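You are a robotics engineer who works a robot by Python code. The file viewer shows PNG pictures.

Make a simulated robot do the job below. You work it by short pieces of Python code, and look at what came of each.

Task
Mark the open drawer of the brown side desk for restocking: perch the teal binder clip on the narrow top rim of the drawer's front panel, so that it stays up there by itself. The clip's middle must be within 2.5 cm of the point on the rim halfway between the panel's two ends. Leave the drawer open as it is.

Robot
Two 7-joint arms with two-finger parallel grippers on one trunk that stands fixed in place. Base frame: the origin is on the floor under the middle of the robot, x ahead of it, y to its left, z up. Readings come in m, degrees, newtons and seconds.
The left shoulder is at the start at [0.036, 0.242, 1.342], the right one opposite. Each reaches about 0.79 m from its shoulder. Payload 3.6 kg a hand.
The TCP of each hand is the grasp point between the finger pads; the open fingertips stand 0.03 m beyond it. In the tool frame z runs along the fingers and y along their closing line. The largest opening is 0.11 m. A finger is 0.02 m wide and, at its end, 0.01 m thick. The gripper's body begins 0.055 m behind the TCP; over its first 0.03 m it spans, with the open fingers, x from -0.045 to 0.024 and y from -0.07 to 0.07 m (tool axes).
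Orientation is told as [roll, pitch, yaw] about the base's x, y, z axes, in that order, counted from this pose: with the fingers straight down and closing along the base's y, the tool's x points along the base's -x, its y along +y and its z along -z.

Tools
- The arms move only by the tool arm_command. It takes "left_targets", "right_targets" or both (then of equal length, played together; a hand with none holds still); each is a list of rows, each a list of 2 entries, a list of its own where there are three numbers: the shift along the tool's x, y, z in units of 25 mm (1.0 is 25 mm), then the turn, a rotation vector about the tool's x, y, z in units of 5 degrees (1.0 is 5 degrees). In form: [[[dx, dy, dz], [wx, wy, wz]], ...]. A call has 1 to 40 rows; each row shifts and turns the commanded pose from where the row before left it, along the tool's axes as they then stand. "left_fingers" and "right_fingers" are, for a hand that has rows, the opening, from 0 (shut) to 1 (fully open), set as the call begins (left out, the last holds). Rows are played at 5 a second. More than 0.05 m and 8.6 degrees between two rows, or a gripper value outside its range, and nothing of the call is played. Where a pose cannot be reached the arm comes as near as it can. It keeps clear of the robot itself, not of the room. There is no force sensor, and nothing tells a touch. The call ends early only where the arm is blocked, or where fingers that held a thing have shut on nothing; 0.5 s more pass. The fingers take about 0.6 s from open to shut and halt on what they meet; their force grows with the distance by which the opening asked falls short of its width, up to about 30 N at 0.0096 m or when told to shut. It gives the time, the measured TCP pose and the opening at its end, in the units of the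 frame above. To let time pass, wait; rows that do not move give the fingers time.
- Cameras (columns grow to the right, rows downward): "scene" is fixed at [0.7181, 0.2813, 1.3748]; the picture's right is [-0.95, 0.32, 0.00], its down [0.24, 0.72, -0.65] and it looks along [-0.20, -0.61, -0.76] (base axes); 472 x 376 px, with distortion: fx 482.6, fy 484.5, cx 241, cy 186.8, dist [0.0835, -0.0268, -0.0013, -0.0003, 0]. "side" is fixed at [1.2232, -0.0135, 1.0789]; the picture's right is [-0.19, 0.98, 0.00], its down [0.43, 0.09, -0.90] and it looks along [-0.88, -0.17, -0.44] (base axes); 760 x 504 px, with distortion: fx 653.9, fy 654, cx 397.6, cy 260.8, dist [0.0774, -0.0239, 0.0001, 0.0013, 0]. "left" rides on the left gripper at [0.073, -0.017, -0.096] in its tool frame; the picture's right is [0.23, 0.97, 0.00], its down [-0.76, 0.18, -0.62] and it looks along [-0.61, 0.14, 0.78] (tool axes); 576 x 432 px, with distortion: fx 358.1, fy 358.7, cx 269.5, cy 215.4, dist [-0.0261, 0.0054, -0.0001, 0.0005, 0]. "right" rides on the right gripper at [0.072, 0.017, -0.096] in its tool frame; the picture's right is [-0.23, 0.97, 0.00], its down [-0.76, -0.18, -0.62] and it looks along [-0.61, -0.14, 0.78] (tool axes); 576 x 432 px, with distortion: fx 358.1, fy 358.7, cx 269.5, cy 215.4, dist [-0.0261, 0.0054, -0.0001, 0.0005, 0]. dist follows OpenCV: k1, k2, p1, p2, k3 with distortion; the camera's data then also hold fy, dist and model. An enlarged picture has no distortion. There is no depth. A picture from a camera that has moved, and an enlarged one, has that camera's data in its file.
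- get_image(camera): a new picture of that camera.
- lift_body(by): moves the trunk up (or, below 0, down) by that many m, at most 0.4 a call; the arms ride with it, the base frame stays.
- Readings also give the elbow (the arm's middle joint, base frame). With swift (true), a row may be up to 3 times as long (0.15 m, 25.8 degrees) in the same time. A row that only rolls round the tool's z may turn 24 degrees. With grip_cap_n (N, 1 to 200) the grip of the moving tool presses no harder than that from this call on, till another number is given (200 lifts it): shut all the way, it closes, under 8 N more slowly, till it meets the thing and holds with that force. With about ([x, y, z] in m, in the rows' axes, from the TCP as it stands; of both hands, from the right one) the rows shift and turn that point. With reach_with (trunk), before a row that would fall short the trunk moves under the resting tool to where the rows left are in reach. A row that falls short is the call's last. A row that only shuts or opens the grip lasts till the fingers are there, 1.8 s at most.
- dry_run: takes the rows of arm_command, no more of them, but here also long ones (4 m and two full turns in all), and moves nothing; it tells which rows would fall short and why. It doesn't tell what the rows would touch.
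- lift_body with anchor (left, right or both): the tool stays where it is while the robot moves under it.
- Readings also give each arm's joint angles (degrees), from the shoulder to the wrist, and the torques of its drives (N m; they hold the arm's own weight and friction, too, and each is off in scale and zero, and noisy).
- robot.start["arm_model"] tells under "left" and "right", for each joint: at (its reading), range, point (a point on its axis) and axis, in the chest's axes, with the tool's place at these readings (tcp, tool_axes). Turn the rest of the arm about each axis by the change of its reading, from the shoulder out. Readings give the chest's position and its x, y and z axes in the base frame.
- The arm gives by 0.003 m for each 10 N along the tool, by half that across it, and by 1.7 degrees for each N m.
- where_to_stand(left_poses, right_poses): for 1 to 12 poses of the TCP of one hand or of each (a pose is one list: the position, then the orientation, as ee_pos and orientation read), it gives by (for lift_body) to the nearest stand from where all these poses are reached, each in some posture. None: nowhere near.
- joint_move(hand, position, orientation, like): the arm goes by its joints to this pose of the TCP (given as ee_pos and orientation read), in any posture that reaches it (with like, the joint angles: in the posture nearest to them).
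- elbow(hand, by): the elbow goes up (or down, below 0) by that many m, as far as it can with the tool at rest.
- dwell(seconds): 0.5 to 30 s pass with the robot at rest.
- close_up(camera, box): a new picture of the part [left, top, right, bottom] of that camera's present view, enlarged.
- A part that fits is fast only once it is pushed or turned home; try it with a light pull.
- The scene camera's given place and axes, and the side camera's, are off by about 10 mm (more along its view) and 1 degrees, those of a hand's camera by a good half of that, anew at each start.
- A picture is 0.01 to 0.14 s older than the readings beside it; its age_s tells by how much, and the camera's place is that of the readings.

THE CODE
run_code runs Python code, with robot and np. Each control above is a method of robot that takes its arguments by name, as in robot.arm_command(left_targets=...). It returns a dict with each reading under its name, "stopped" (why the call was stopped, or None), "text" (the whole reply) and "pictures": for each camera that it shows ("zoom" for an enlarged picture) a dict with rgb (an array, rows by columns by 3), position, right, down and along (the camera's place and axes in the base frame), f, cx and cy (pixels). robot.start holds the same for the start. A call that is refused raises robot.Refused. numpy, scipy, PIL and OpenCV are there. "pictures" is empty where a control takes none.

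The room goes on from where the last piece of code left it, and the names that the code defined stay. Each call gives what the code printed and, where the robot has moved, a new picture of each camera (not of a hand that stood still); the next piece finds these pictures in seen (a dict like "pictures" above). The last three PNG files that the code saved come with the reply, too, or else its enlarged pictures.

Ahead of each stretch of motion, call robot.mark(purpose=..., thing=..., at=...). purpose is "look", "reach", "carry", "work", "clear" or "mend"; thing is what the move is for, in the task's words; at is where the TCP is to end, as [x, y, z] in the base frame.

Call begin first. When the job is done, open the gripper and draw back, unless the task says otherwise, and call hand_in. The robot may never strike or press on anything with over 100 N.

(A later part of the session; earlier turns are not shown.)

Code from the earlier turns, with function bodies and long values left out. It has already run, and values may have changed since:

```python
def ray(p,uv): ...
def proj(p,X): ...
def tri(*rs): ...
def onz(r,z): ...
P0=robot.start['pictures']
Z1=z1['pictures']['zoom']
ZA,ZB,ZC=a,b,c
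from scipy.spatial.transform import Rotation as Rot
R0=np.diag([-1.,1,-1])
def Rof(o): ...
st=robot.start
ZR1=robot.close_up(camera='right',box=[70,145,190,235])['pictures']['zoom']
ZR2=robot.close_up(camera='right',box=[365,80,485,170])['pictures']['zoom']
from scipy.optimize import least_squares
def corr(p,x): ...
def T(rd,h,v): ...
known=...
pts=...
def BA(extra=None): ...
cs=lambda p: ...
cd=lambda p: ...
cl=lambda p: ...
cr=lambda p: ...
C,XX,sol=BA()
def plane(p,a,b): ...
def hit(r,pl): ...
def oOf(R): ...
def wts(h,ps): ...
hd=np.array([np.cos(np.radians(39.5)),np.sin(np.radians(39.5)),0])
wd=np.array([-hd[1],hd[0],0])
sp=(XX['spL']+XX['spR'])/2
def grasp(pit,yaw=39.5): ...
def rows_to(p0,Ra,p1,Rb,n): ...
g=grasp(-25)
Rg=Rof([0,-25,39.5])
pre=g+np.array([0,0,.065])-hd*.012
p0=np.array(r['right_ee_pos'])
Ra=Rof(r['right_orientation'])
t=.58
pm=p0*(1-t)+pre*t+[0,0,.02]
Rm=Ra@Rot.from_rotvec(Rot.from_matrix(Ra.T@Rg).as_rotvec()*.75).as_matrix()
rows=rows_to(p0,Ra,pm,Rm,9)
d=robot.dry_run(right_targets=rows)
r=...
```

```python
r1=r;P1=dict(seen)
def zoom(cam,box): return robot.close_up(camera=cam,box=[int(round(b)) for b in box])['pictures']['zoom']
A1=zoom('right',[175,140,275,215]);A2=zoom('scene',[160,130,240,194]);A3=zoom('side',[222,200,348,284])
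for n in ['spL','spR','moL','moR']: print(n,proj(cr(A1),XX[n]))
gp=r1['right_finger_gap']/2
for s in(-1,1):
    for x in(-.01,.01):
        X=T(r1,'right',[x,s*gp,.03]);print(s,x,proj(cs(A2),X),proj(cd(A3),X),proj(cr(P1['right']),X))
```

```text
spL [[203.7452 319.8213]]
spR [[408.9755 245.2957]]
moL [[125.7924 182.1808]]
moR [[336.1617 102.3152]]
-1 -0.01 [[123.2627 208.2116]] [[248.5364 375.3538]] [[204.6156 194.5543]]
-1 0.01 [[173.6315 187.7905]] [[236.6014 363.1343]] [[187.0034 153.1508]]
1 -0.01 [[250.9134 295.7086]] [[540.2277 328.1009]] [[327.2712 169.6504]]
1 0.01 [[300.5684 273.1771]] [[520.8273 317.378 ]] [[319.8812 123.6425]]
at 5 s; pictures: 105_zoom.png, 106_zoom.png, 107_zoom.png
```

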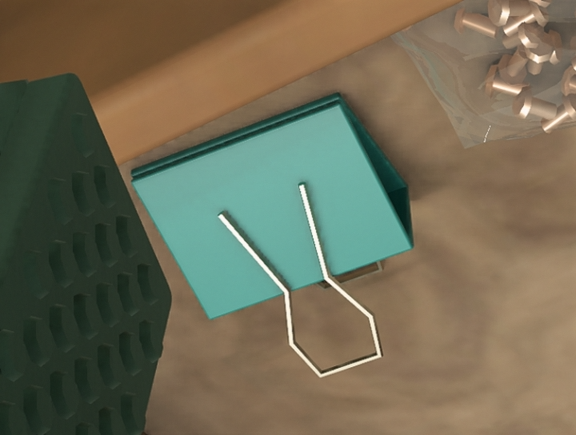

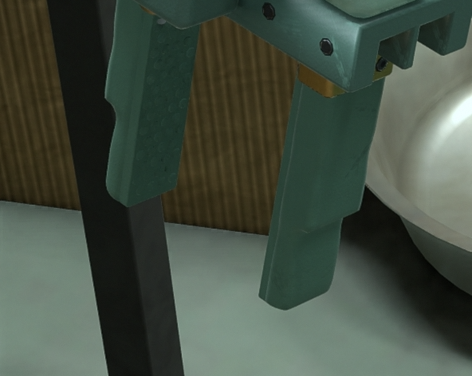

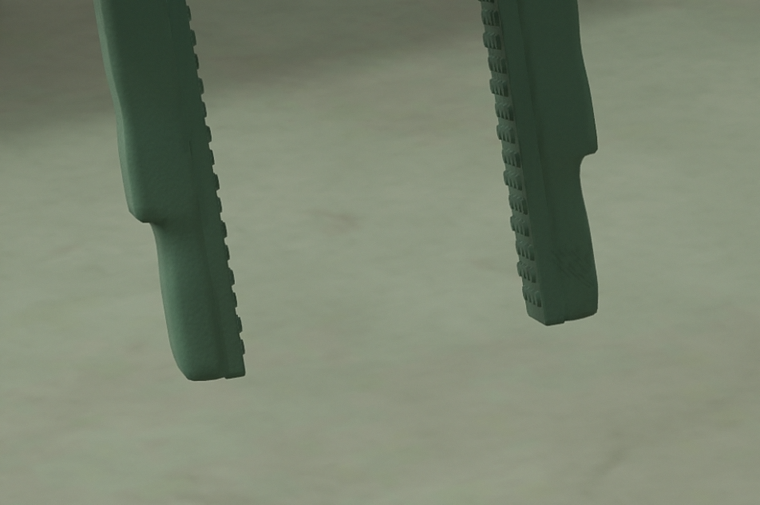

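```python
known+=[('scene',A2,(128,208),T(r1,'right',[-.01,-gp,.03]),3),('scene',A2,(177,188),T(r1,'right',[.01,-gp,.03]),3),('scene',A2,(258,296),T(r1,'right',[-.01,gp,.03]),3),
('side',A3,(246,376),T(r1,'right',[-.01,-gp,.03]),4),('side',A3,(545,326),T(r1,'right',[-.01,gp,.03]),4),('side',A3,(527,315),T(r1,'right',[.01,gp,.03]),4),
('right',A1,(76,71),T(r1,'right',[.01,-gp,.03]),5),('right',A1,(174,300),T(r1,'right',[-.01,-gp,.03]),8)]
for n,uv in [('spL',(210,320)),('spR',(413,248)),('moL',(132,180)),('moR',(339,101))]: pts[n].append(('right',A1,uv,3))
C,XX,sol=BA()
robot.mark(purpose='reach',thing='teal binder clip',at=list(map(float,g)))
r=robot.lift_body(by=-0.24,anchor='both');print(r['text'])
```

```text
cost 19.945176204061603 155 maxres 1.695172702518721 49
scene [ 0.0008  0.0096 -0.0147] [-0.1448 -0.3563 -0.042 ]
side [ 0.0024 -0.0015 -0.0051] [ 0.3399  0.5779 -0.3375]
left [-0.0027  0.0024 -0.0038] [-0.4096  0.0729  0.084 ]
right [0.005  0.0018 0.0032] [-0.2298 -0.1261  0.1808]
rimA_out [ 0.4896 -0.0045  0.6763] [0.0017 0.001  0.0017]
swA_in [ 0.5045 -0.0021  0.6769] [0.0007 0.0006 0.0008]
swA_out [0.4978 0.0044 0.6769] [0.0007 0.0006 0.0008]
spL [ 0.8218 -0.2271  0.6469] [0.0007 0.0006 0.0009]
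spR [ 0.7958 -0.1956  0.6467] [0.0007 0.0006 0.0008]
moL [ 0.8007 -0.2438  0.6345] [0.0007 0.0006 0.0009]
moR [ 0.775  -0.2125  0.6343] [0.0007 0.0006 0.0008]
spRb [ 0.7968 -0.195   0.6324] [0.0008 0.0008 0.0011]
b1 [ 0.7248 -0.1401  0.6606] [0.001  0.0008 0.001 ]
b2 [ 0.6619 -0.067   0.661 ] [0.001  0.0008 0.0009]
b3 [ 0.7075 -0.028   0.6611] [0.001  0.0008 0.001 ]
b4 [ 0.7713 -0.1004  0.6614] [0.001  0.0008 0.001 ]
picktip [ 0.5942 -0.0348  0.6362] [0.0011 0.0009 0.0012]
clock: 6.2
left_ee_pos: [0.4113, 0.0231, 0.7856]
left_orientation: [0.0, 0.0, 0.0]
left_finger_gap: 0.11
left_joint angles: [25.1, -9.5, -32.4, 97.7, 67.8, -156.2, 101.1]
left_joint torques: [13.07, -8.21, 0.53, 2.66, -0.03, 0.08, -0.1]
left_elbow: [0.1834, 0.1765, 0.876]
left hand out of reach, approached as far as the arm can: row 1
right_ee_pos: [0.6189, -0.2481, 0.8073]
right_orientation: [1.7, -18.7, 29.0]
right_finger_gap: 0.0516
right_joint angles: [52.9, 27.5, -37.1, 71.5, 76.0, -94.2, 20.2]
right_joint torques: [15.3, 2.28, 5.04, 4.55, 0.04, 0.3, -0.05]
right_elbow: [0.2898, -0.3714, 0.9741]
trunk travel left (down, up): [-0.281, 0.482]
chest position: [0.0598, -0.0012, 1.1663]
chest axes: [[0.9862, 0.0, -0.1657], [0.0, 1.0, 0.0], [0.1657, 0.0, 0.9862]]
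at 6 s; pictures: scene, side
```

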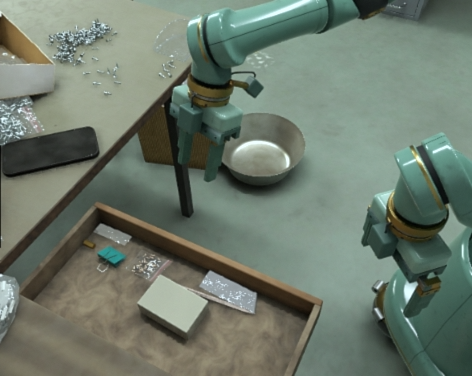

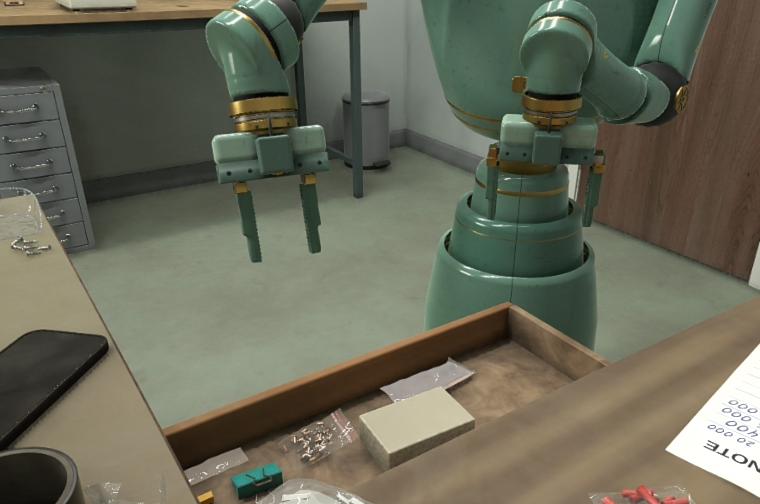

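```python
AM=robot.start['arm_model']
def fk(h,q,cp,cR):
    m=AM[h];Rr=np.eye(3);t=np.zeros(3);P=[]
    for i in range(7):
        p=np.array(m['point'][i]);a=np.array(m['axis'][i]);a=a/np.linalg.norm(a)
        P.append(cp+cR@(Rr@p+t))
        Ri=Rot.from_rotvec(a*np.radians(q[i]-m['at'][i])).as_matrix()
        t=t+Rr@(p-Ri@p);Rr=Rr@Ri
    return cp+cR@(Rr@np.array(m['tcp'])+t),cR@Rr@np.array(m['tool_axes']).T,np.array(P)
cp=np.array(r['chest position']);cR=np.array(r['chest axes']).T
print(fk('left',r['left_joint angles'],cp,cR))
def ik(h,q0,p,R,cp,cR,ez=None):
    def f(q):
        a,b,P=fk(h,q,cp,cR)
        e=list((a-p)*1000)+list(Rot.from_matrix(b.T@R).as_rotvec()*300)+list((q-q0)*.003)
        if ez is not None:e.append((P[3][2]-ez)*100)
        return e
    s=least_squares(f,np.array(q0,float));return s.x,fk(h,s.x,cp,cR)[2][3],np.linalg.norm(s.fun[:6])
pl_=np.array(r['left_ee_pos']);Rl=Rof([0,0,0])
q=np.array(r['left_joint angles'])
for ez in [.88,.9,.93,.96,1.0,1.04,1.08]:
    q,e,err=ik('left',q,pl_,Rl,cp,cR,ez);print('now',q.round(0),e,round(err,2))
    q2=q.copy()
    for t in np.linspace(0,1,6)[1:]:
        pit=9.54+t*12.5;c2=np.array([.357*np.sin(np.radians(pit)),0,1.166-.235*t]);R2=Rot.from_euler('y',pit,degrees=True).as_matrix()
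        q2,e2,err=ik('left',q2,pl_,Rl,c2,R2)
    print('     low',q2.round(0),e2,round(err,2))
```

```text
(array([0.4107, 0.0223, 0.7854]), array([[-1.    , -0.0011,  0.0003],
       [-0.0011,  1.    , -0.0009],
       [-0.0003, -0.0009, -1.    ]]), array([[0.0791, 0.1727, 1.1633],
       [0.0791, 0.2407, 1.1633],
       [0.1039, 0.2253, 1.0743],
       [0.1848, 0.1737, 0.876 ],
       [0.2643, 0.1207, 0.89  ],
       [0.4107, 0.0225, 0.9754],
       [0.4106, 0.0224, 0.9205]]))
now [  30.   -3.  -39.   98.   77. -154.  108.] [0.2085 0.2062 0.88  ] 0.0
     low [ 101.   14.  -70.  122.  147. -144.  163.] [0.4576 0.29   0.8737] 0.0
now [  39.    6.  -52.   98.   84. -143.  113.] [0.2487 0.2504 0.9   ] 0.0
     low [ 102.   14.  -71.  122.  145. -140.  160.] [0.4584 0.2927 0.8812] 0.0
now [  49.   12.  -64.   98.   88. -130.  115.] [0.2847 0.2794 0.93  ] 0.0
     low [ 105.   15.  -73.  122.  142. -134.  156.] [0.4592 0.2971 0.8954] 0.0
now [  57.   15.  -74.   98.   90. -120.  115.] [0.3114 0.2943 0.96  ] 0.0
     low [ 109.   16.  -77.  122.  140. -128.  151.] [0.4595 0.3015 0.9127] 0.0
now [  67.   17.  -86.   98.   93. -107.  115.] [0.3393 0.3024 1.    ] 0.0
     low [ 114.   17.  -82.  122.  137. -119.  145.] [0.4582 0.3066 0.9407] 0.0
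now [ 77.  16. -98.  98.  95. -95. 114.] [0.3608 0.3008 1.04  ] 0.0
     low [ 121.   18.  -88.  122.  135. -109.  139.] [0.454  0.3094 0.9735] 0.0
now [  86.   14. -109.   98.   97.  -84.  113.] [0.377  0.2909 1.08  ] 0.0
     low [129.  18. -95. 122. 134. -98. 133.] [0.446  0.3084 1.0099] 0.0
at 6 s; pictures: none, as the robot has not moved
```

```python
robot.mark(purpose='reach',thing='teal binder clip',at=list(map(float,g)))
r=robot.elbow(hand='left',by=0.08);print(r['left_elbow'],r['left_joint angles'],r['stopped'])
if r['left_elbow'][2]>.92:
    r=robot.lift_body(by=-0.24,anchor='both')
print(r['text'])
```

```text
[0.3083, 0.2921, 0.9585] [56.7, 14.7, -74.2, 97.6, 90.0, -119.7, 115.1] None
clock: 12.0
left_ee_pos: [0.412, 0.0228, 0.7855]
left_orientation: [0.0, -0.1, 0.0]
left_finger_gap: 0.11
left_joint angles: [113.5, 14.4, -75.0, 126.9, 142.6, -130.0, 159.8]
left_joint torques: [15.53, -0.17, 6.04, -1.14, -0.05, 0.05, -0.1]
left_elbow: [0.4881, 0.2924, 0.9068]
right_ee_pos: [0.6196, -0.2484, 0.808]
right_orientation: [1.8, -18.6, 28.9]
right_finger_gap: 0.0516
right_joint angles: [90.1, 47.2, -40.1, 109.8, 123.5, -132.2, 68.6]
right_joint torques: [12.99, 2.24, 6.48, 1.09, 0.02, 0.12, -0.05]
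right_elbow: [0.3941, -0.4577, 0.8369]
trunk travel left (down, up): [-0.041, 0.722]
chest position: [0.1659, -0.0005, 0.9285]
chest axes: [[0.8884, 0.0001, -0.4592], [0.0, 1.0, 0.0001], [0.4592, -0.0001, 0.8884]]
at 12 s; pictures: scene, side
```

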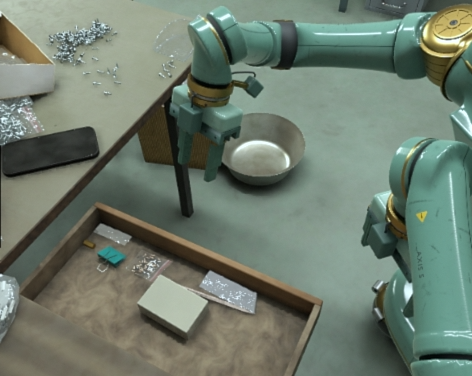

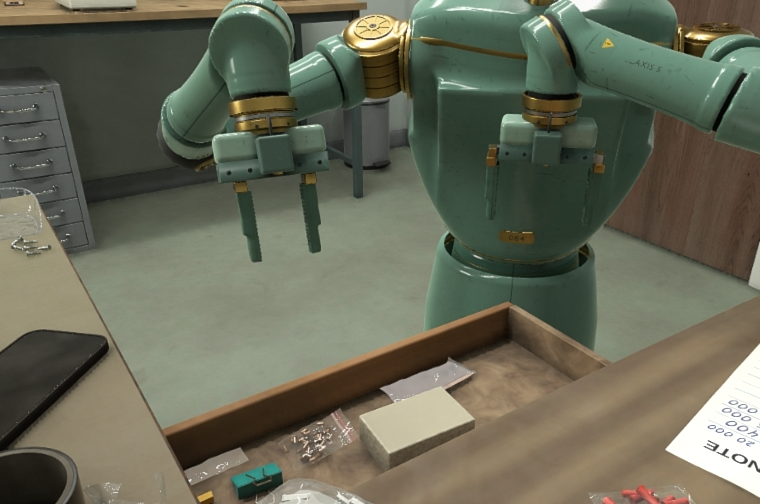

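```python
r2=r
cp=np.array(r['chest position']);cR=np.array(r['chest axes']).T
sp=(XX['spL']+XX['spR'])/2;mo=(XX['moL']+XX['moR'])/2
w=XX['spR']-XX['spL']+XX['moR']-XX['moL'];yawc=np.degrees(np.arctan2(w[1],w[0]))-90;print(sp,mo,yawc)
p0=np.array(r['right_ee_pos']);Ra=Rof(r['right_orientation'])
for pit in [-15,-18,-20,-22,-25]:
    g=grasp(pit);Rg=Rof([0,pit,39.5]);pre=g+[0,0,.05]-hd*.012
    plc=np.array([.645,-.152,.711]);Rp=Rof([0,pit,-45])
    rows=rows_to(p0,Ra,pre,Rg,6)+rows_to(pre,Rg,g,Rg,3)+rows_to(g,Rg,g+[0,0,.08],Rg,3)+rows_to(g+[0,0,.08],Rg,plc+[0,0,.03],Rp,12)+rows_to(plc+[0,0,.03],Rp,plc,Rp,2)
    print(pit,g,robot.dry_run(right_targets=rows)['text'])
    q=np.array(r['right_joint angles'])
    for p,R in [((p0+pre)/2,Rg),(pre,Rg),(g,Rg),((g+plc)/2+[0,0,.05],Rof([0,pit,0])),(plc,Rp)]:
        q,e,err=ik('right',q,p,R,cp,cR);print('   ',q.round(0),e,round(err,2))
```

```text
[ 0.8088 -0.2113  0.6468] [ 0.7879 -0.2282  0.6344] 39.52916012489277
-15 [ 0.8033 -0.2159  0.6656] every row is in reach
    [  91.   31.  -40.   83.  109. -132.   43.] [ 0.4401 -0.3891  0.8164] 0.0
    [  99.   17.  -44.   47.   90. -111.   14.] [ 0.4785 -0.3163  0.8449] 0.0
    [  98.   14.  -46.   38.   84. -100.    5.] [ 0.4804 -0.2962  0.8358] 0.0
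    [ 100.   28.  -62.   81.  100. -118.   84.] [ 0.4623 -0.3665  0.8497] 0.0
    [ 109.   29.  -83.   96.  111. -122.  152.] [ 0.4674 -0.3687  0.8814] 0.0
-18 [ 0.8021 -0.2169  0.6656] every row is in reach
    [  89.   33.  -38.   86.  107. -128.   41.] [ 0.4339 -0.3949  0.8098] 0.0
    [  96.   19.  -41.   52.   89. -109.   14.] [ 0.4725 -0.3266  0.8332] 0.0
    [ 95.  16. -43.  44.  83. -99.   6.] [ 0.4735 -0.309   0.8221] 0.0
    [  97.   28.  -58.   84.   96. -119.   84.] [ 0.4574 -0.3679  0.8346] 0.0
    [ 107.   29.  -82.   97.  109. -126.  155.] [ 0.4677 -0.3655  0.8735] 0.0
-20 [ 0.8012 -0.2176  0.6656] every row is in reach
    [  87.   33.  -37.   87.  106. -126.   39.] [ 0.4296 -0.3986  0.8055] 0.0
    [  95.   20.  -40.   55.   89. -108.   14.] [ 0.4683 -0.3326  0.826 ] 0.0
    [ 93.  17. -41.  47.  83. -98.   6.] [ 0.4689 -0.3162  0.814 ] 0.0
    [  95.   28.  -55.   86.   93. -120.   85.] [ 0.454  -0.3681  0.8245] 0.0
    [ 106.   28.  -81.   98.  108. -129.  157.] [ 0.4678 -0.3632  0.8688] 0.0
-22 [ 0.8004 -0.2183  0.6656] every row is in reach
    [  86.   34.  -36.   89.  104. -123.   38.] [ 0.4252 -0.4022  0.8012] 0.0
    [  93.   21.  -39.   57.   88. -107.   14.] [ 0.4641 -0.3382  0.819 ] 0.0
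    [ 91.  18. -40.  50.  82. -97.   6.] [ 0.4642 -0.3225  0.8064] 0.0
    [  92.   28.  -52.   88.   90. -120.   85.] [ 0.4503 -0.3675  0.814 ] 0.0
    [ 105.   28.  -80.   99.  107. -131.  159.] [ 0.468  -0.3609  0.8644] 0.0
-25 [ 0.7991 -0.2194  0.6654] every row is in reach
    [  84.   35.  -34.   91.  102. -120.   36.] [ 0.4183 -0.4074  0.7947] 0.0
    [  91.   23.  -37.   61.   87. -104.   13.] [ 0.4576 -0.3459  0.8092] 0.0
    [ 89.  20. -38.  54.  82. -95.   6.] [ 0.4571 -0.3308  0.7957] 0.0
    [  88.   27.  -48.   91.   85. -121.   84.] [ 0.4444 -0.3647  0.7972] 0.0
    [ 104.   27.  -80.  100.  106. -135.  162.] [ 0.4681 -0.3574  0.858 ] 0.0
at 12 s; pictures: scene, side
```

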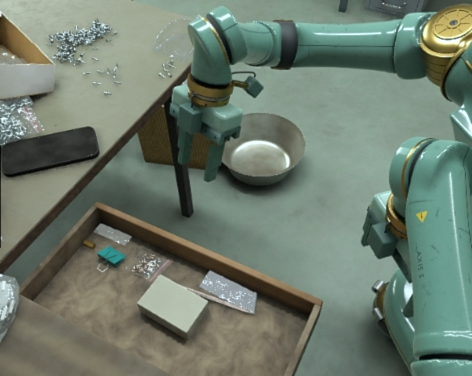

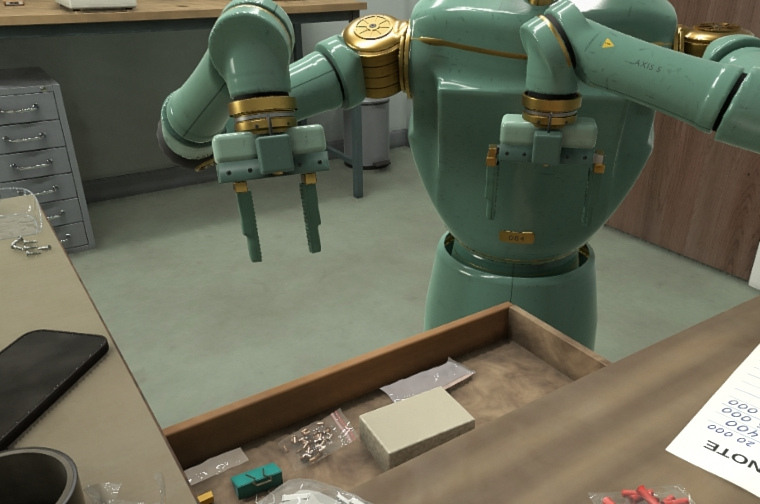

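```python
def rows_path(p0,Ra,poses):
    out=[];pp,RR=np.array(p0),Ra
    for p,R in poses:
        out.append([list(map(float,RR.T@(p-pp)/.025)),list(map(float,np.degrees(Rot.from_matrix(RR.T@R).as_rotvec())/5))]);pp,RR=np.array(p),R
    return out
def slerp(Ra,Rb,t): return Ra@Rot.from_rotvec(Rot.from_matrix(Ra.T@Rb).as_rotvec()*t).as_matrix()
def bez(cs_,t):
    c=[np.array(x,float) for x in cs_]
    while len(c)>1:c=[a*(1-t)+b*t for a,b in zip(c[:-1],c[1:])]
    return c[0]
Rg=Rof([0,-15,39.5])
g=np.array([sp[0],sp[1],.6343])-hd*.0135-Rg@np.array([.01,0,.03])
pre=g-Rg[:,2]*.03
ts=[.06,.16,.29,.43,.57,.7,.82,.92,1]
poses=[(bez([p0,pre-Rg[:,2]*.06,pre],t),slerp(Ra,Rg,min(1,t/.8))) for t in ts]
print(g,[p for p,_ in poses])
robot.mark(purpose='reach',thing='teal binder clip',at=list(map(float,g)))
r=robot.arm_command(right_targets=rows_path(p0,Ra,poses));print(r['text'])
r3=r
```

```text
[ 0.7999 -0.2187  0.6659] [array([ 0.6385, -0.2466,  0.8014]), array([ 0.6677, -0.2438,  0.7903]), array([ 0.7011, -0.2402,  0.7758]), array([ 0.7314, -0.2365,  0.76  ]), array([ 0.7558, -0.2331,  0.7442]), array([ 0.7732, -0.23  ,  0.7294]), array([ 0.7847, -0.2274,  0.7156]), array([ 0.791 , -0.2253,  0.7041]), array([ 0.7939, -0.2237,  0.6948])]
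clock: 14.4
left_ee_pos: [0.4119, 0.0224, 0.7848]
left_orientation: [0.0, 0.0, 0.0]
left_finger_gap: 0.11
left_joint angles: [113.7, 14.3, -75.0, 127.0, 142.8, -130.0, 159.9]
left_joint torques: [14.96, 0.08, 6.17, -1.61, 0.02, 0.02, -0.16]
left_elbow: [0.4926, 0.2915, 0.9057]
right_ee_pos: [0.7924, -0.2248, 0.6942]
right_orientation: [0.0, -15.2, 39.7]
right_finger_gap: 0.0516
right_joint angles: [94.9, 15.3, -35.8, 47.8, 83.0, -111.6, 12.1]
right_joint torques: [18.82, 1.21, 3.3, 4.95, 0.16, 0.24, 0.0]
right_elbow: [0.4765, -0.3086, 0.8224]
right joints allow a turn about the tool's z of: [160.0, -180.0]
trunk travel left (down, up): [-0.041, 0.722]
chest position: [0.1658, 0.0004, 0.928]
chest axes: [[0.8877, 0.0001, -0.4605], [0.0, 1.0, 0.0001], [0.4605, -0.0001, 0.8877]]
at 14 s; pictures: scene, right, side
```

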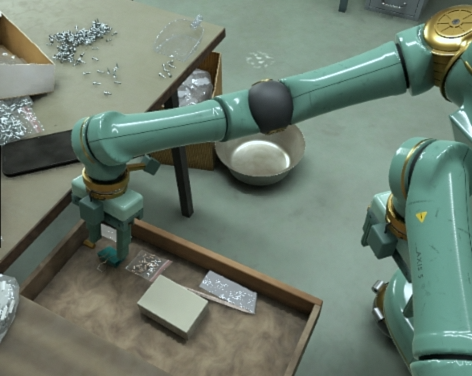

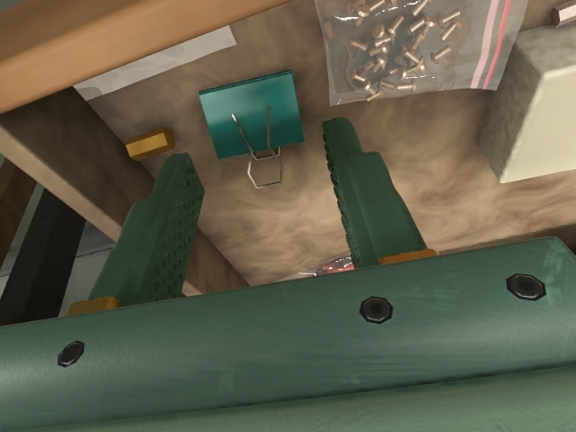

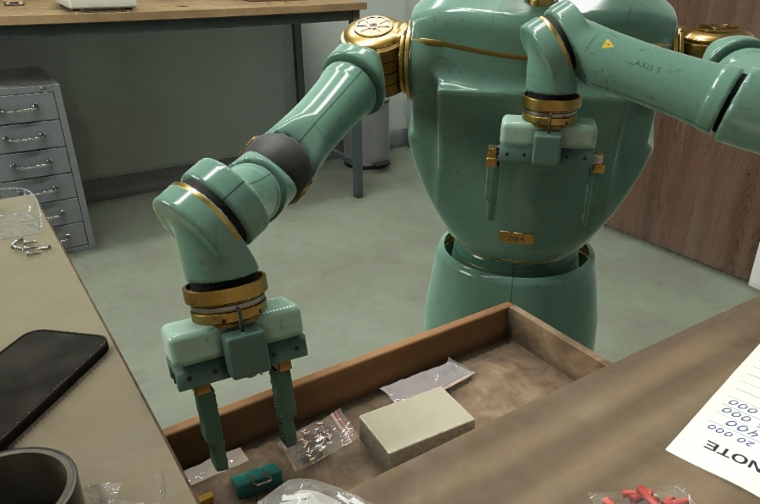

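```python
P3=dict(seen)
B1=zoom('right',[150,50,370,215]);B2=zoom('scene',[75,222,155,286]);B3=zoom('side',[190,420,316,504])
for n in ['spL','spR','moL','moR']: print(n,proj(cr(B1),XX[n]),proj(cs(B2),XX[n]),proj(cd(B3),XX[n]))
gp=r3['right_finger_gap']/2
for s in(-1,1):
    for x in(-.01,.01):
        X=T(r3,'right',[x,s*gp,.03]);print(s,x,proj(cr(B1),X),proj(cs(B2),X),proj(cd(B3),X))
```

```text
spL [[175.7223 288.1815]] [[130.902  180.7804]] [[286.544  400.7468]]
spR [[404.2458 238.9791]] [[233.3251 243.3518]] [[551.4116 306.7276]]
moL [[124.3533 117.3587]] [[201.6577 140.5369]] [[246.678  345.1357]]
moR [[371.2706  57.2596]] [[301.5885 200.3262]] [[499.6136 257.3632]]
-1 -0.01 [[133.349  371.9964]] [[109.9916 125.5614]] [[229.5283 288.0419]]
-1 0.01 [[ 85.917  263.5657]] [[158.5622  89.7598]] [[196.5999 233.0293]]
1 -0.01 [[452.9934 307.4084]] [[241.6852 204.2697]] [[568.3082 171.0182]]
1 0.01 [[432.8505 186.6678]] [[289.0201 166.3639]] [[526.9866 121.3499]]
at 14 s; pictures: 121_zoom.png, 122_zoom.png, 123_zoom.png
```

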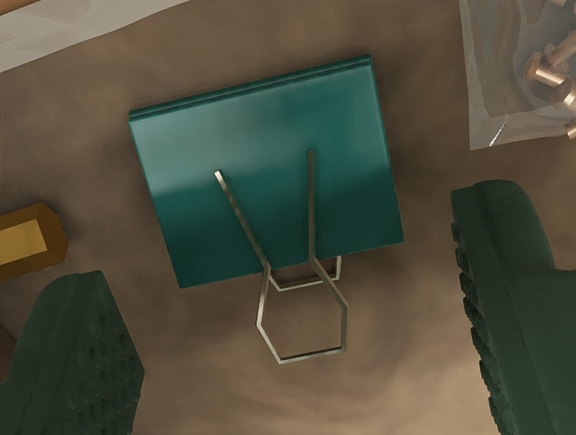

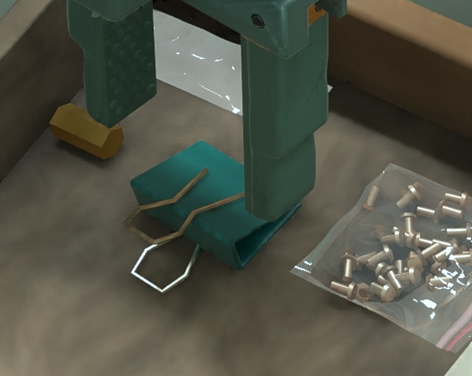

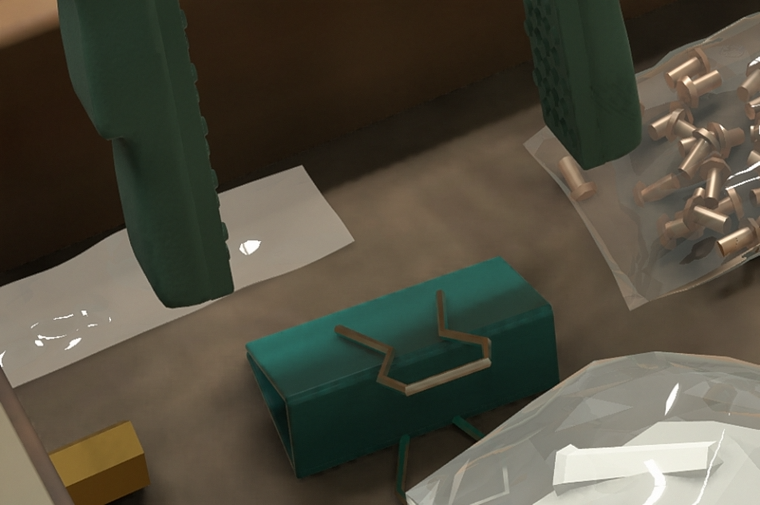

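```python
def camtool(p):
    Rc=np.array([p['right'],p['down'],p['along']]).T
    R=Rc@RcT.T;return np.array(p['position'])-R@pcT,R
RcT=np.array([[-.2254,.9743,0],[-.762,-.1763,-.6228],[-.6068,-.1404,.7822]]).T
u,_,vt=np.linalg.svd(RcT);RcT=u@vt;pcT=np.array([.072,.017,-.096])
for rd,p in [(st,P0['right']),(r1,P1['right']),(r3,P3['right']),(r3,B1)]:
    R=Rof(rd['right_orientation']);print(R.T@(p['position']-np.array(rd['right_ee_pos'])),(R.T@np.array([p['right'],p['down'],p['along']]).T).T.ravel())
fa=tri(ray(cs(B2),(108,124)),ray(cd(B3),(234,292)));fb=tri(ray(cs(B2),(246,212)),ray(cd(B3),(585,169)))
print(fa,fb,(fa[0]+fb[0])/2-T(r3,'right',[-.01,0,.03]))
R3=Rof(r3['right_orientation'])
tcp3=(fa[0]+fb[0])/2-R3@np.array([-.01,0,.03])
print('sp in tool (fixed cams)',R3.T@(sp-tcp3),'by reading',R3.T@(sp-np.array(r3['right_ee_pos'])))
def intool(p):
    q=dict(p);q['position']=pcT;q['right'],q['down'],q['along']=RcT.T;return q
kn=[(ZR1,(247,109),[.01,-.0558,.03]),(ZR1,(350,286),[-.01,-.0558,.03]),(ZR2,(173,120),[.01,.0558,.03]),(A1,(76,71),[.01,-.0266,.03]),(A1,(174,300),[-.01,-.0266,.03]),(B1,(451,191),[.01,.0266,.03]),(B1,(103,270),[.01,-.0266,.03])]
def f(x): return np.r_[np.concatenate([(proj(corr(intool(p),x),X)[0]-uv)/(p['f']/600) for p,uv,X in kn]),(x-C['right'])/[.003,.003,.003,.003,.003,.003]]
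s=least_squares(f,C['right']);CT=s.x;print(CT,s.fun.round(1))
ct=lambda p:corr(intool(p),CT)
obs={'spL':(179,289),'spR':(404,241),'moL':(128,119),'moR':(371,61)}
def f(d): return np.concatenate([proj(ct(B1),R3.T@(XX[n]-sp)+d)[0]-uv for n,uv in obs.items()])
s=least_squares(f,[0,0,.05]);print('sp in tool (hand cam)',s.x,s.fun.round(1))
bagc=tri(ray(cs(B2),(290,272)),ray(cd(B3),(630,310)))[0];print('bag corner',bagc,(bagc-sp)@hd,(bagc-sp)@wd)
br=tri(ray(cs(B2),(118,128)),ray(cd(B3),(131,422)))[0];print('brass',br,(br-sp)@hd,(br-sp)@wd)
print('wanted sp in tool',Rg.T@(sp-g))
```

```text
[ 0.0727  0.0161 -0.0963] [-0.2271  0.9739 -0.     -0.7628 -0.1778 -0.6217 -0.6054 -0.1412  0.7833]
[ 0.0723  0.0166 -0.0945] [-0.2284  0.9736  0.0001 -0.7638 -0.1791 -0.6202 -0.6038 -0.1417  0.7845]
[ 0.0711  0.018  -0.0941] [-0.2282  0.9736 -0.0002 -0.7617 -0.1787 -0.6229 -0.6064 -0.1419  0.7824]
[ 0.0711  0.018  -0.0941] [-0.2282  0.9736 -0.0002 -0.7617 -0.1787 -0.6229 -0.6064 -0.1419  0.7824]
(array([ 0.8228, -0.2331,  0.6683]), [np.float64(0.0007035979274178022), np.float64(0.0007035979274178583)]) (array([ 0.7886, -0.1912,  0.6678]), [np.float64(0.0002926250836538741), np.float64(0.0002926250836538071)]) [-0.0002  0.0015  0.0002]
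sp in tool (fixed cams) [-0.0072 -0.0014  0.0513] by reading [-0.0081 -0.0001  0.0513]
[ 0.0038  0.0013  0.0011 -0.0037 -0.0023  0.0064] [ 0.1 -0.7  0.6  0.7  0.7  0.9  0.1 -0.6  0.4  0.4 -0.8  0.3 -1.  -1.
 -0.4 -0.2 -0.7  0.1 -0.   1.1]
sp in tool (hand cam) [-0.0064 -0.0017  0.0499] [-0.7 -0.3  0.1 -1.  -0.1  1.2  0.6 -0. ]
bag corner [ 0.7824 -0.1884  0.6349] -0.0057755746943885 0.03451967328704406
brass [ 0.824  -0.2516  0.6405] -0.013919086571562565 -0.040732308971317716
wanted sp in tool [-0.0063 -0.      0.0215]
at 14 s; pictures: none, as the robot has not moved
```

```python
def trows(ds): return [[list(map(float,np.array(d)/.025)),[0,0,0]] for d in ds]
robot.mark(purpose='reach',thing='teal binder clip',at=list(map(float,g)))
r=robot.arm_command(right_targets=trows([[-.0004,-.0012,.007],[0,-.0005,.008],[0,0,.008],[0,0,.0055]]),right_fingers=.048/.11);print(r['text'])
r4=r
C1=zoom('right',[150,90,370,255]);C2=zoom('scene',[75,222,155,286]);C3=zoom('side',[190,420,316,504])
```

```text
clock: 16.3
left_ee_pos: [0.4119, 0.0225, 0.7847]
left_orientation: [0.0, 0.0, 0.0]
left_finger_gap: 0.11
left_joint angles: [113.7, 14.4, -75.0, 127.0, 142.8, -130.0, 159.9]
left_joint torques: [15.97, -0.13, 5.92, -1.2, 0.02, 0.0, -0.1]
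left_elbow: [0.4926, 0.2915, 0.9057]
right_ee_pos: [0.8005, -0.2187, 0.6671]
right_orientation: [0.0, -15.1, 39.7]
right_finger_gap: 0.048
right_joint angles: [95.1, 13.0, -36.7, 41.1, 79.0, -104.7, 6.3]
right_joint torques: [19.26, 0.88, 3.79, 5.37, 0.24, 0.11, 0.01]
right_elbow: [0.4758, -0.2967, 0.8239]
right joints allow a turn about the tool's z of: [170.0, -180.0]
trunk travel left (down, up): [-0.041, 0.722]
chest position: [0.1659, 0.0005, 0.928]
chest axes: [[0.8877, 0.0, -0.4605], [0.0, 1.0, 0.0], [0.4605, 0.0, 0.8877]]
at 16 s; pictures: scene, right, side, 125_zoom.png, 126_zoom.png, 127_zoom.png
```

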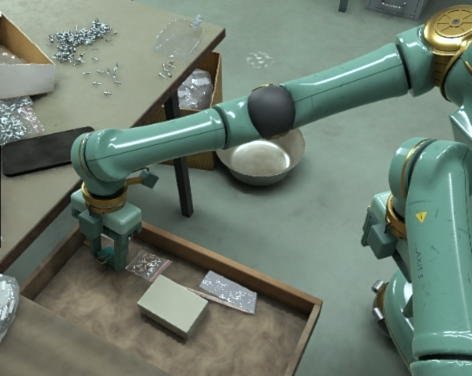

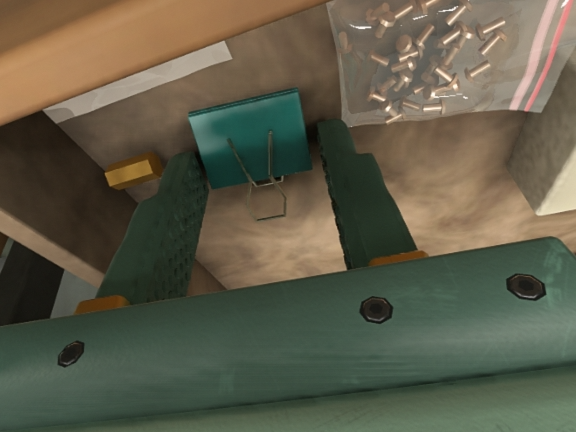

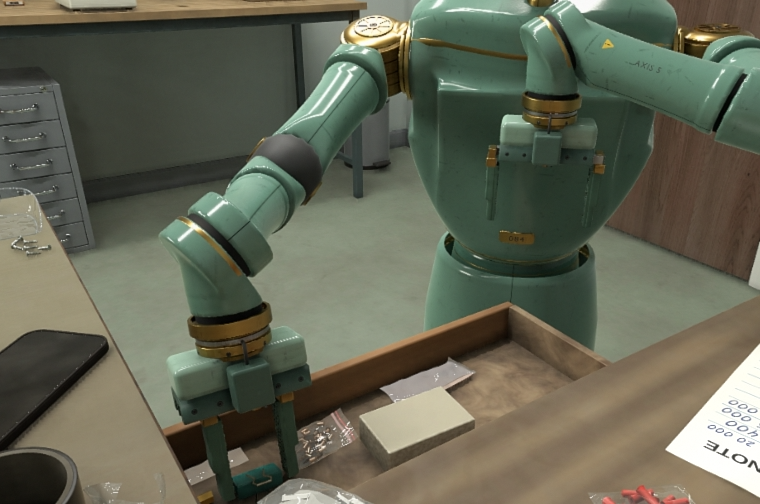

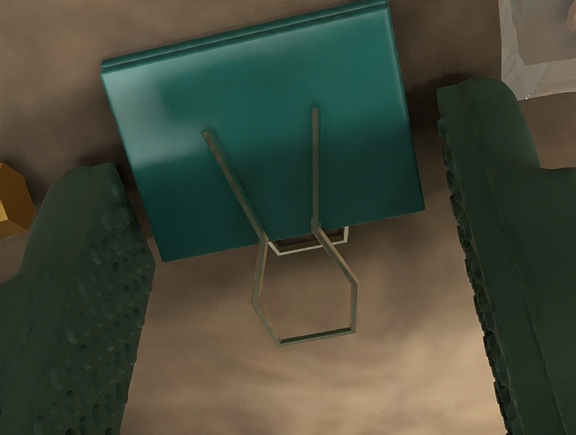

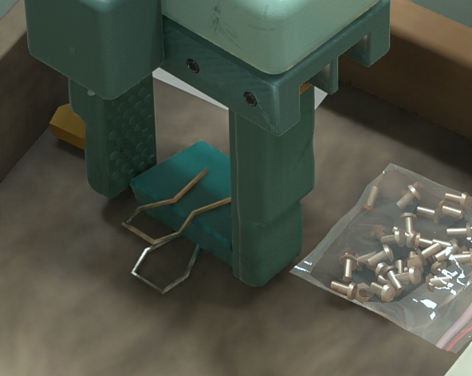

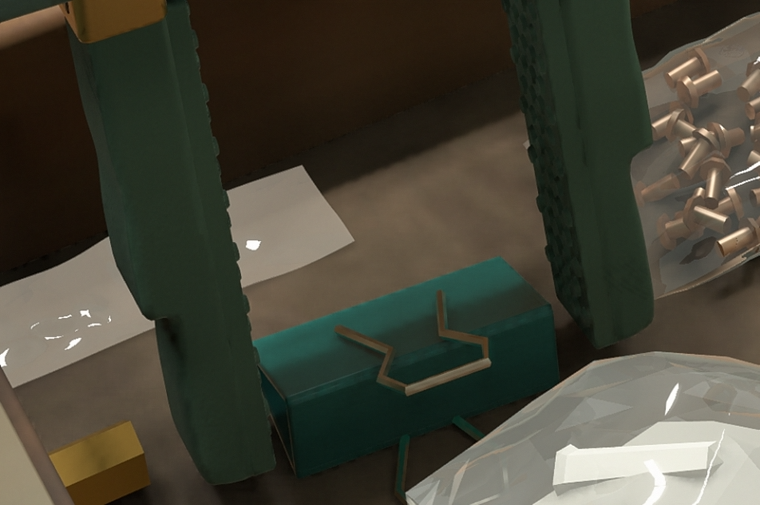

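```python
obs={'spL':(162,262),'spR':(426,210),'moL':(101,71),'moR':(387,6)}
R4=Rof(r4['right_orientation'])
def f(d): return np.concatenate([proj(ct(C1),R4.T@(XX[n]-sp)+d)[0]-uv for n,uv in obs.items()])
s=least_squares(f,[0,0,.05]);print('sp in tool (hand cam)',s.x,s.fun.round(1))
r=robot.arm_command(right_targets=trows([[0,0,0]]),right_fingers=0,grip_cap_n=14);print(r['text'])
r5=r
D1=zoom('right',[150,75,370,240]);D2=zoom('scene',[75,222,155,286]);D3=zoom('side',[190,420,316,504])
```

```text
sp in tool (hand cam) [-0.0047 -0.0005  0.0225] [-0.   0.5 -1.4 -1.1 -0.1  1.6  1.4 -1. ]
clock: 17.3
left_ee_pos: [0.4119, 0.0225, 0.7847]
left_orientation: [0.0, 0.0, 0.0]
left_finger_gap: 0.11
left_joint angles: [113.7, 14.4, -75.0, 127.0, 142.8, -130.0, 159.9]
left_joint torques: [16.38, -1.4, 5.94, -1.13, 0.06, 0.03, -0.13]
left_elbow: [0.4926, 0.2915, 0.9057]
right_ee_pos: [0.8001, -0.2179, 0.6691]
right_orientation: [0.1, -15.1, 39.7]
right_finger_gap: 0.0407
right_joint angles: [95.1, 13.0, -36.6, 41.3, 79.2, -105.1, 6.5]
right_joint torques: [19.1, 1.07, 3.4, 5.05, 0.15, 0.09, -0.01]
right_elbow: [0.4758, -0.2967, 0.8239]
right joints allow a turn about the tool's z of: [170.0, -180.0]
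trunk travel left (down, up): [-0.041, 0.722]
chest position: [0.1659, 0.0004, 0.9279]
chest axes: [[0.8876, 0.0, -0.4606], [0.0, 1.0, 0.0001], [0.4606, -0.0001, 0.8876]]
at 17 s; pictures: scene, right, side, 130_zoom.png, 131_zoom.png, 132_zoom.png
```

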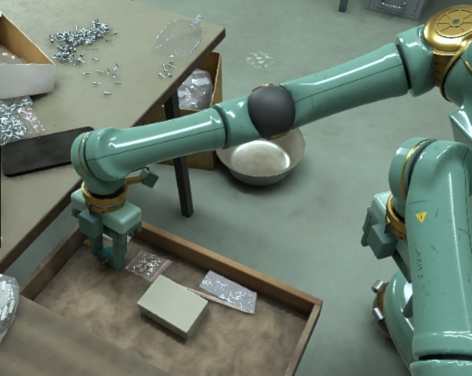

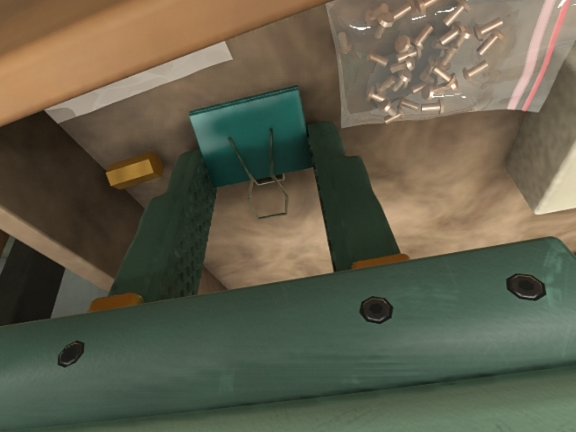

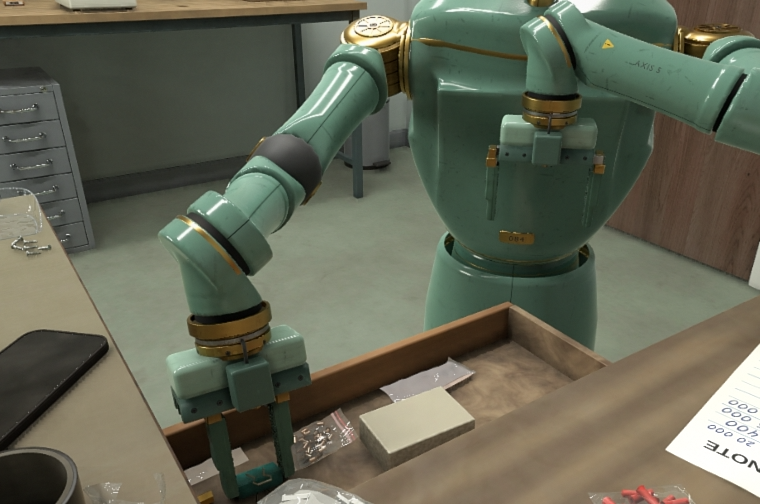

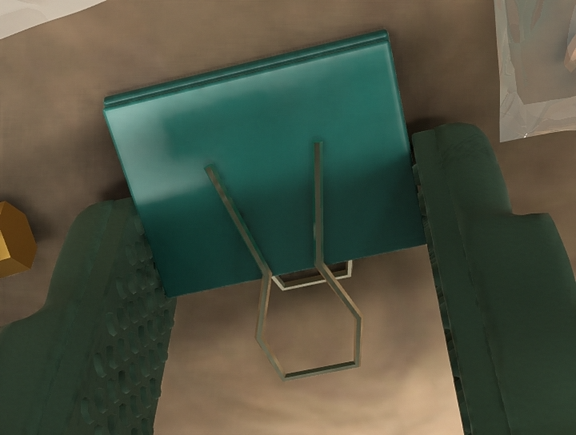

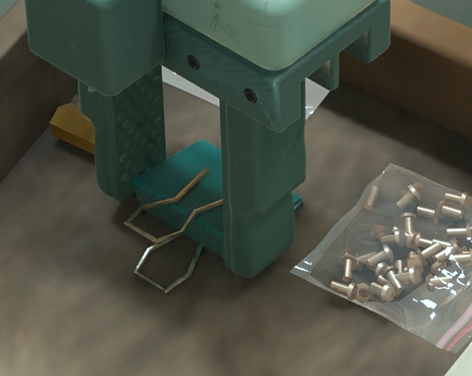

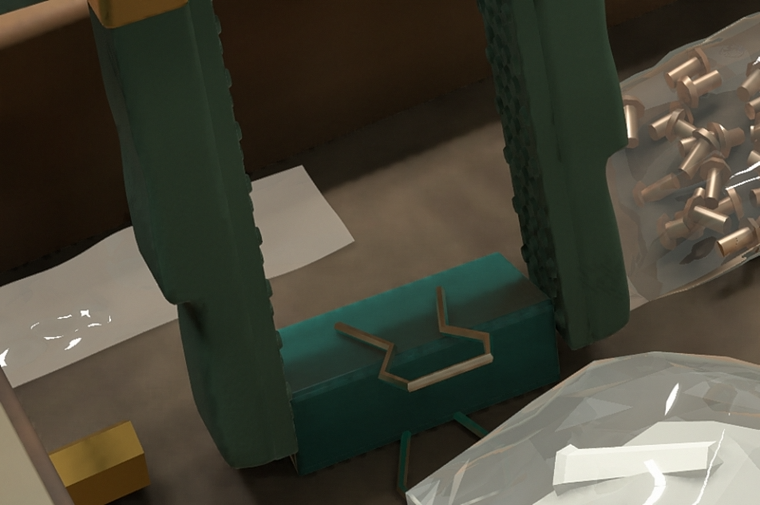

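```python
zr=XX['swA_in'][2]
Ao=onz(ray(cs(ZA),(313,177)),zr);Bo=onz(ray(cs(ZC),(189,97)),zr);Ai=onz(ray(cs(ZA),(300,214)),zr);Bi=onz(ray(cs(ZC),(164,121)),zr)
mid=(Ao+Bo+Ai+Bi)/4;dr=(Bo+Bi-Ao-Ai);dr/=np.linalg.norm(dr);yawr=np.degrees(np.arctan2(dr[1],dr[0]));nr=np.array([-dr[1],dr[0],0])
print(Ao,Ai,Bo,Bi,mid,yawr,(Ai-Ao)@nr,(Bi-Bo)@nr)
Rp=Rof([0,-15.1,yawr]);plc=mid-dr*.0024+[0,0,.0353];hov=plc+[0,0,.013]
p0=(np.array(r4['right_ee_pos'])+np.array(r5['right_ee_pos']))/2;Ra=Rof([0.05,-15.1,39.7])
ts=[.025,.07,.13,.2,.28,.36,.44,.52,.6,.68,.76,.83,.9,.96,1]
us=np.cumsum([0,0,1,3.5,6.5,8.3,8.4,8.4,8.4,8.4,8.4,8.4,7.5,5.5,2]);us/=us[-1]
poses=[(bez([p0,p0+[-.005,0,.125],hov+[0,0,.055],hov],t),Rof([0,-15.1,39.7+(yawr-39.7)*u])) for t,u in zip(ts,us)]
for p,_ in poses:print(p)
rows=rows_path(p0,Ra,poses)
d=robot.dry_run(right_targets=rows);print(d['text'])
if d['text'].startswith('every row'):
    robot.mark(purpose='carry',thing='teal binder clip',at=list(map(float,plc)))
    r=robot.arm_command(right_targets=rows);print(r['text']);r6=r
```

```text
[ 0.4898 -0.0044  0.6769] [0.4976 0.0044 0.6769] [ 0.8034 -0.3177  0.6769] [ 0.8121 -0.3105  0.6769] [ 0.6507 -0.1571  0.6769] -45.005220799507484 0.011686422680637338 0.011210884330490088
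[ 0.7997 -0.2182  0.6772]
[ 0.7973 -0.2174  0.6924]
[ 0.7918 -0.2154  0.7101]
[ 0.7826 -0.2118  0.7273]
[ 0.7692 -0.2063  0.7428]
[ 0.7534 -0.1997  0.754 ]
[ 0.7361 -0.1925  0.7612]
[ 0.7183 -0.1849  0.7647]
[ 0.7008 -0.1775  0.7649]
[ 0.6845 -0.1706  0.7619]
[ 0.6703 -0.1645  0.7562]
[ 0.6603 -0.1602  0.7491]
[ 0.6531 -0.1571  0.7403]
[ 0.6497 -0.1557  0.7316]
[ 0.649  -0.1554  0.7252]
every row is in reach
clock: 20.6
left_ee_pos: [0.4119, 0.0225, 0.7847]
left_orientation: [0.0, 0.0, 0.0]
left_finger_gap: 0.11
left_joint angles: [113.6, 14.4, -75.0, 126.9, 142.7, -130.0, 159.8]
left_joint torques: [16.43, -0.1, 6.36, -1.32, 0.05, 0.03, -0.09]
left_elbow: [0.4926, 0.2915, 0.9057]
right_ee_pos: [0.6493, -0.156, 0.7244]
right_orientation: [0.1, -15.3, -44.7]
right_finger_gap: 0.0407
right_joint angles: [102.8, 28.2, -72.1, 95.8, 113.6, -135.3, 155.9]
right_joint torques: [16.28, -0.6, 7.58, 1.15, -0.15, -0.21, -0.1]
right_elbow: [0.4636, -0.366, 0.8559]
right joints allow a turn about the tool's z of: [20.0, -340.0]
trunk travel left (down, up): [-0.041, 0.722]
chest position: [0.1656, 0.0004, 0.9285]
chest axes: [[0.888, 0.0, -0.4598], [0.0, 1.0, 0.0], [0.4598, -0.0001, 0.888]]
at 21 s; pictures: scene, right, side
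```

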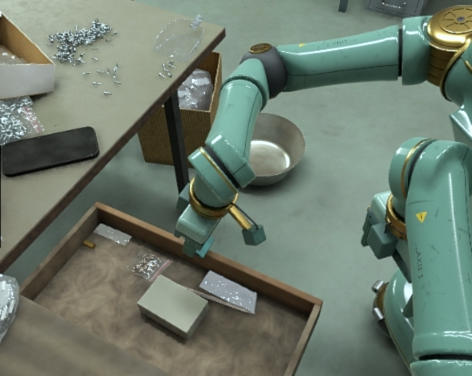

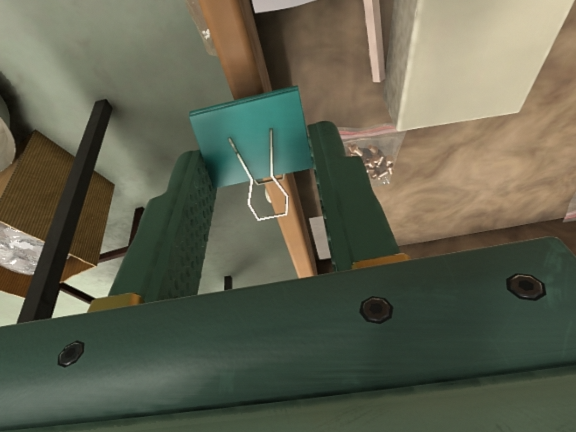

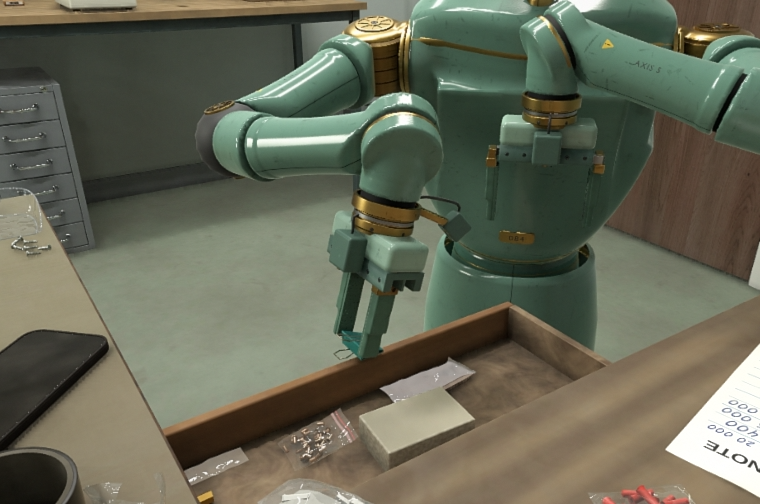

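```python
P6=dict(seen)
E1=zoom('right',[70,0,450,285]);E2=zoom('scene',[160,212,240,276]);E3=zoom('side',[298,305,424,389])
```

```text
at 21 s; pictures: 137_zoom.png, 138_zoom.png, 139_zoom.png
```

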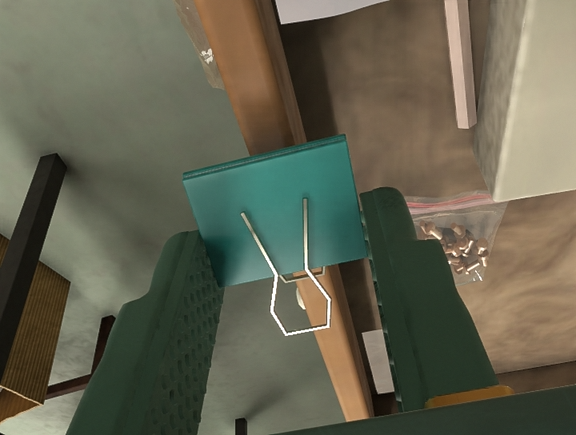

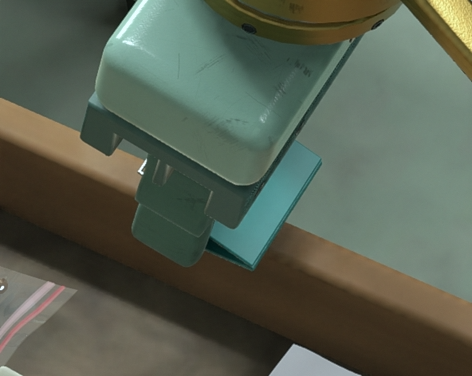

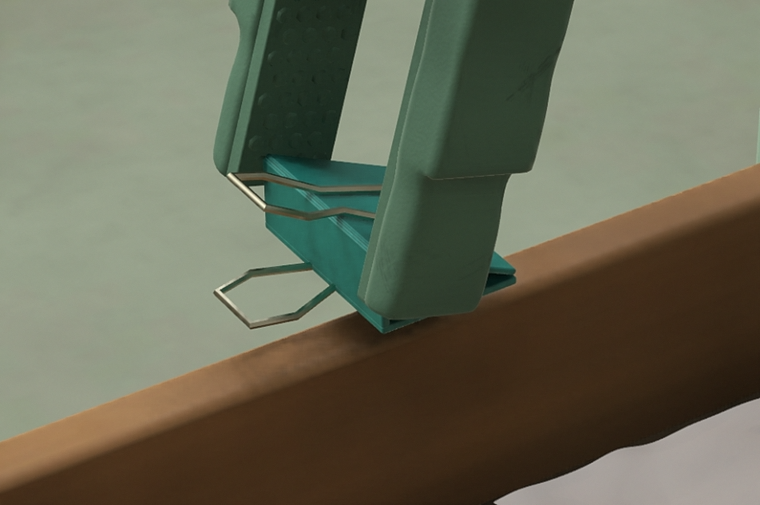

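```python
R6=Rof(r6['right_orientation']);p6=np.array(r6['right_ee_pos'])
F=np.array([dr,nr,[0,0,1]])
moR6=tri(ray(cs(E2),(253,264)),ray(cd(E3),(514,270)));print('moR',F@(moR6[0]-mid),moR6[1])
moL6=onz(ray(cs(E2),(321,159)),moR6[0][2]);print('moL',F@(moL6-mid))
plR=(moR6[0],nr);plL=(moR6[0]-nr*.041,nr);plC=(moR6[0]-nr*.0205,nr)
for n,uv,pl in [('mouth bottom R',(515,283),plR),('spine bottom R',(384,334),plR),('spine bottom L',(266,227),plL),('spine top L',(265,157),plL),('wire tip',(233,310),plC)]:
    print(n,F@(hit(ray(cd(E3),uv),pl)-mid))
print('on floor before:')
plR0=(XX['moR'],wd);plL0=(XX['moR']-wd*.041,wd)
for n,Z,uv,pl in [('mouth bottom L',cd(B3),(246,357),plL0),('spine bottom L',cd(B3),(297,478),plL0),('spine top L',cd(B3),(286,400),plL0),('mouth bottom R',cs(Z1),(302,189),plR0),('spine bottom R',cs(Z1),(240,254),plR0)]:
    print(n,hit(ray(Z,uv),pl))
def cw(p,pp,RR):
    q=ct(p);q['position']=pp+RR@q['position']
    for k in('right','down','along'):q[k]=RR@q[k]
    return q
H=cw(E1,p6,R6)
for n,uv in [('out',(195,0)),('out',(252,153)),('out',(306,297)),('out',(347,422)),('in',(255,0)),('in',(295,143)),('in',(335,275)),('in',(364,418))]:
    print(n,F@(onz(ray(H,uv),zr-.001)-mid))
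for n,uv in [('moL',(183,178)),('moR',(345,139))]: print(n,F@(onz(ray(H,uv),p6[2]-.0325)-mid))
print('tcp',F@(p6-mid))
for uv in [(0,441),(300,332),(760,164)]: print('side outer edge z',F@(hit(ray(cd(E3),uv),(mid-nr*.005,nr))-mid))
for uv in [(0,98),(290,222),(472,303)]: print('scene outer edge',F@(onz(ray(cs(E2),uv),zr-.001)-mid))
E4=zoom('right',[180,0,320,105])
```

```text
moR [-0.0177  0.0185  0.0147] [np.float64(5.990541119977216e-05), np.float64(5.9905411199783984e-05)]
moL [-0.0177 -0.0212  0.0147]
mouth bottom R [-0.018   0.0185  0.0118]
spine bottom R [0.0093 0.0185 0.0112]
spine bottom L [ 0.0093 -0.0225  0.0111]
spine top L [ 0.0091 -0.0225  0.0259]
wire tip [ 0.0278 -0.002   0.0115]
on floor before:
mouth bottom L [ 0.8018 -0.2436  0.6331]
spine bottom L [ 0.8222 -0.2268  0.632 ]
spine top L [ 0.8216 -0.2272  0.6468]
mouth bottom R [ 0.7754 -0.2122  0.6316]
spine bottom R [ 0.7968 -0.1945  0.6328]
out [-0.0493 -0.0056 -0.001 ]
out [-0.0105 -0.005  -0.001 ]
out [ 0.0524 -0.0039 -0.001 ]
out [ 0.157 -0.005 -0.001]
in [-0.0462  0.0066 -0.001 ]
in [-0.0104  0.0068 -0.001 ]
in [ 0.0438  0.0082 -0.001 ]
in [ 0.1555  0.004  -0.001 ]
moL [-0.019  -0.0197  0.015 ]
moR [-0.0194  0.0198  0.015 ]
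tcp [-0.0018 -0.0002  0.0475]
side outer edge z [ 0.0723 -0.005  -0.0004]
side outer edge z [ 0.0127 -0.005  -0.0005]
side outer edge z [-0.0897 -0.005  -0.0005]
scene outer edge [ 0.0852 -0.0062 -0.001 ]
scene outer edge [-0.0145 -0.0068 -0.001 ]
scene outer edge [-0.0741 -0.0063 -0.001 ]
at 21 s; pictures: 140_zoom.png
```

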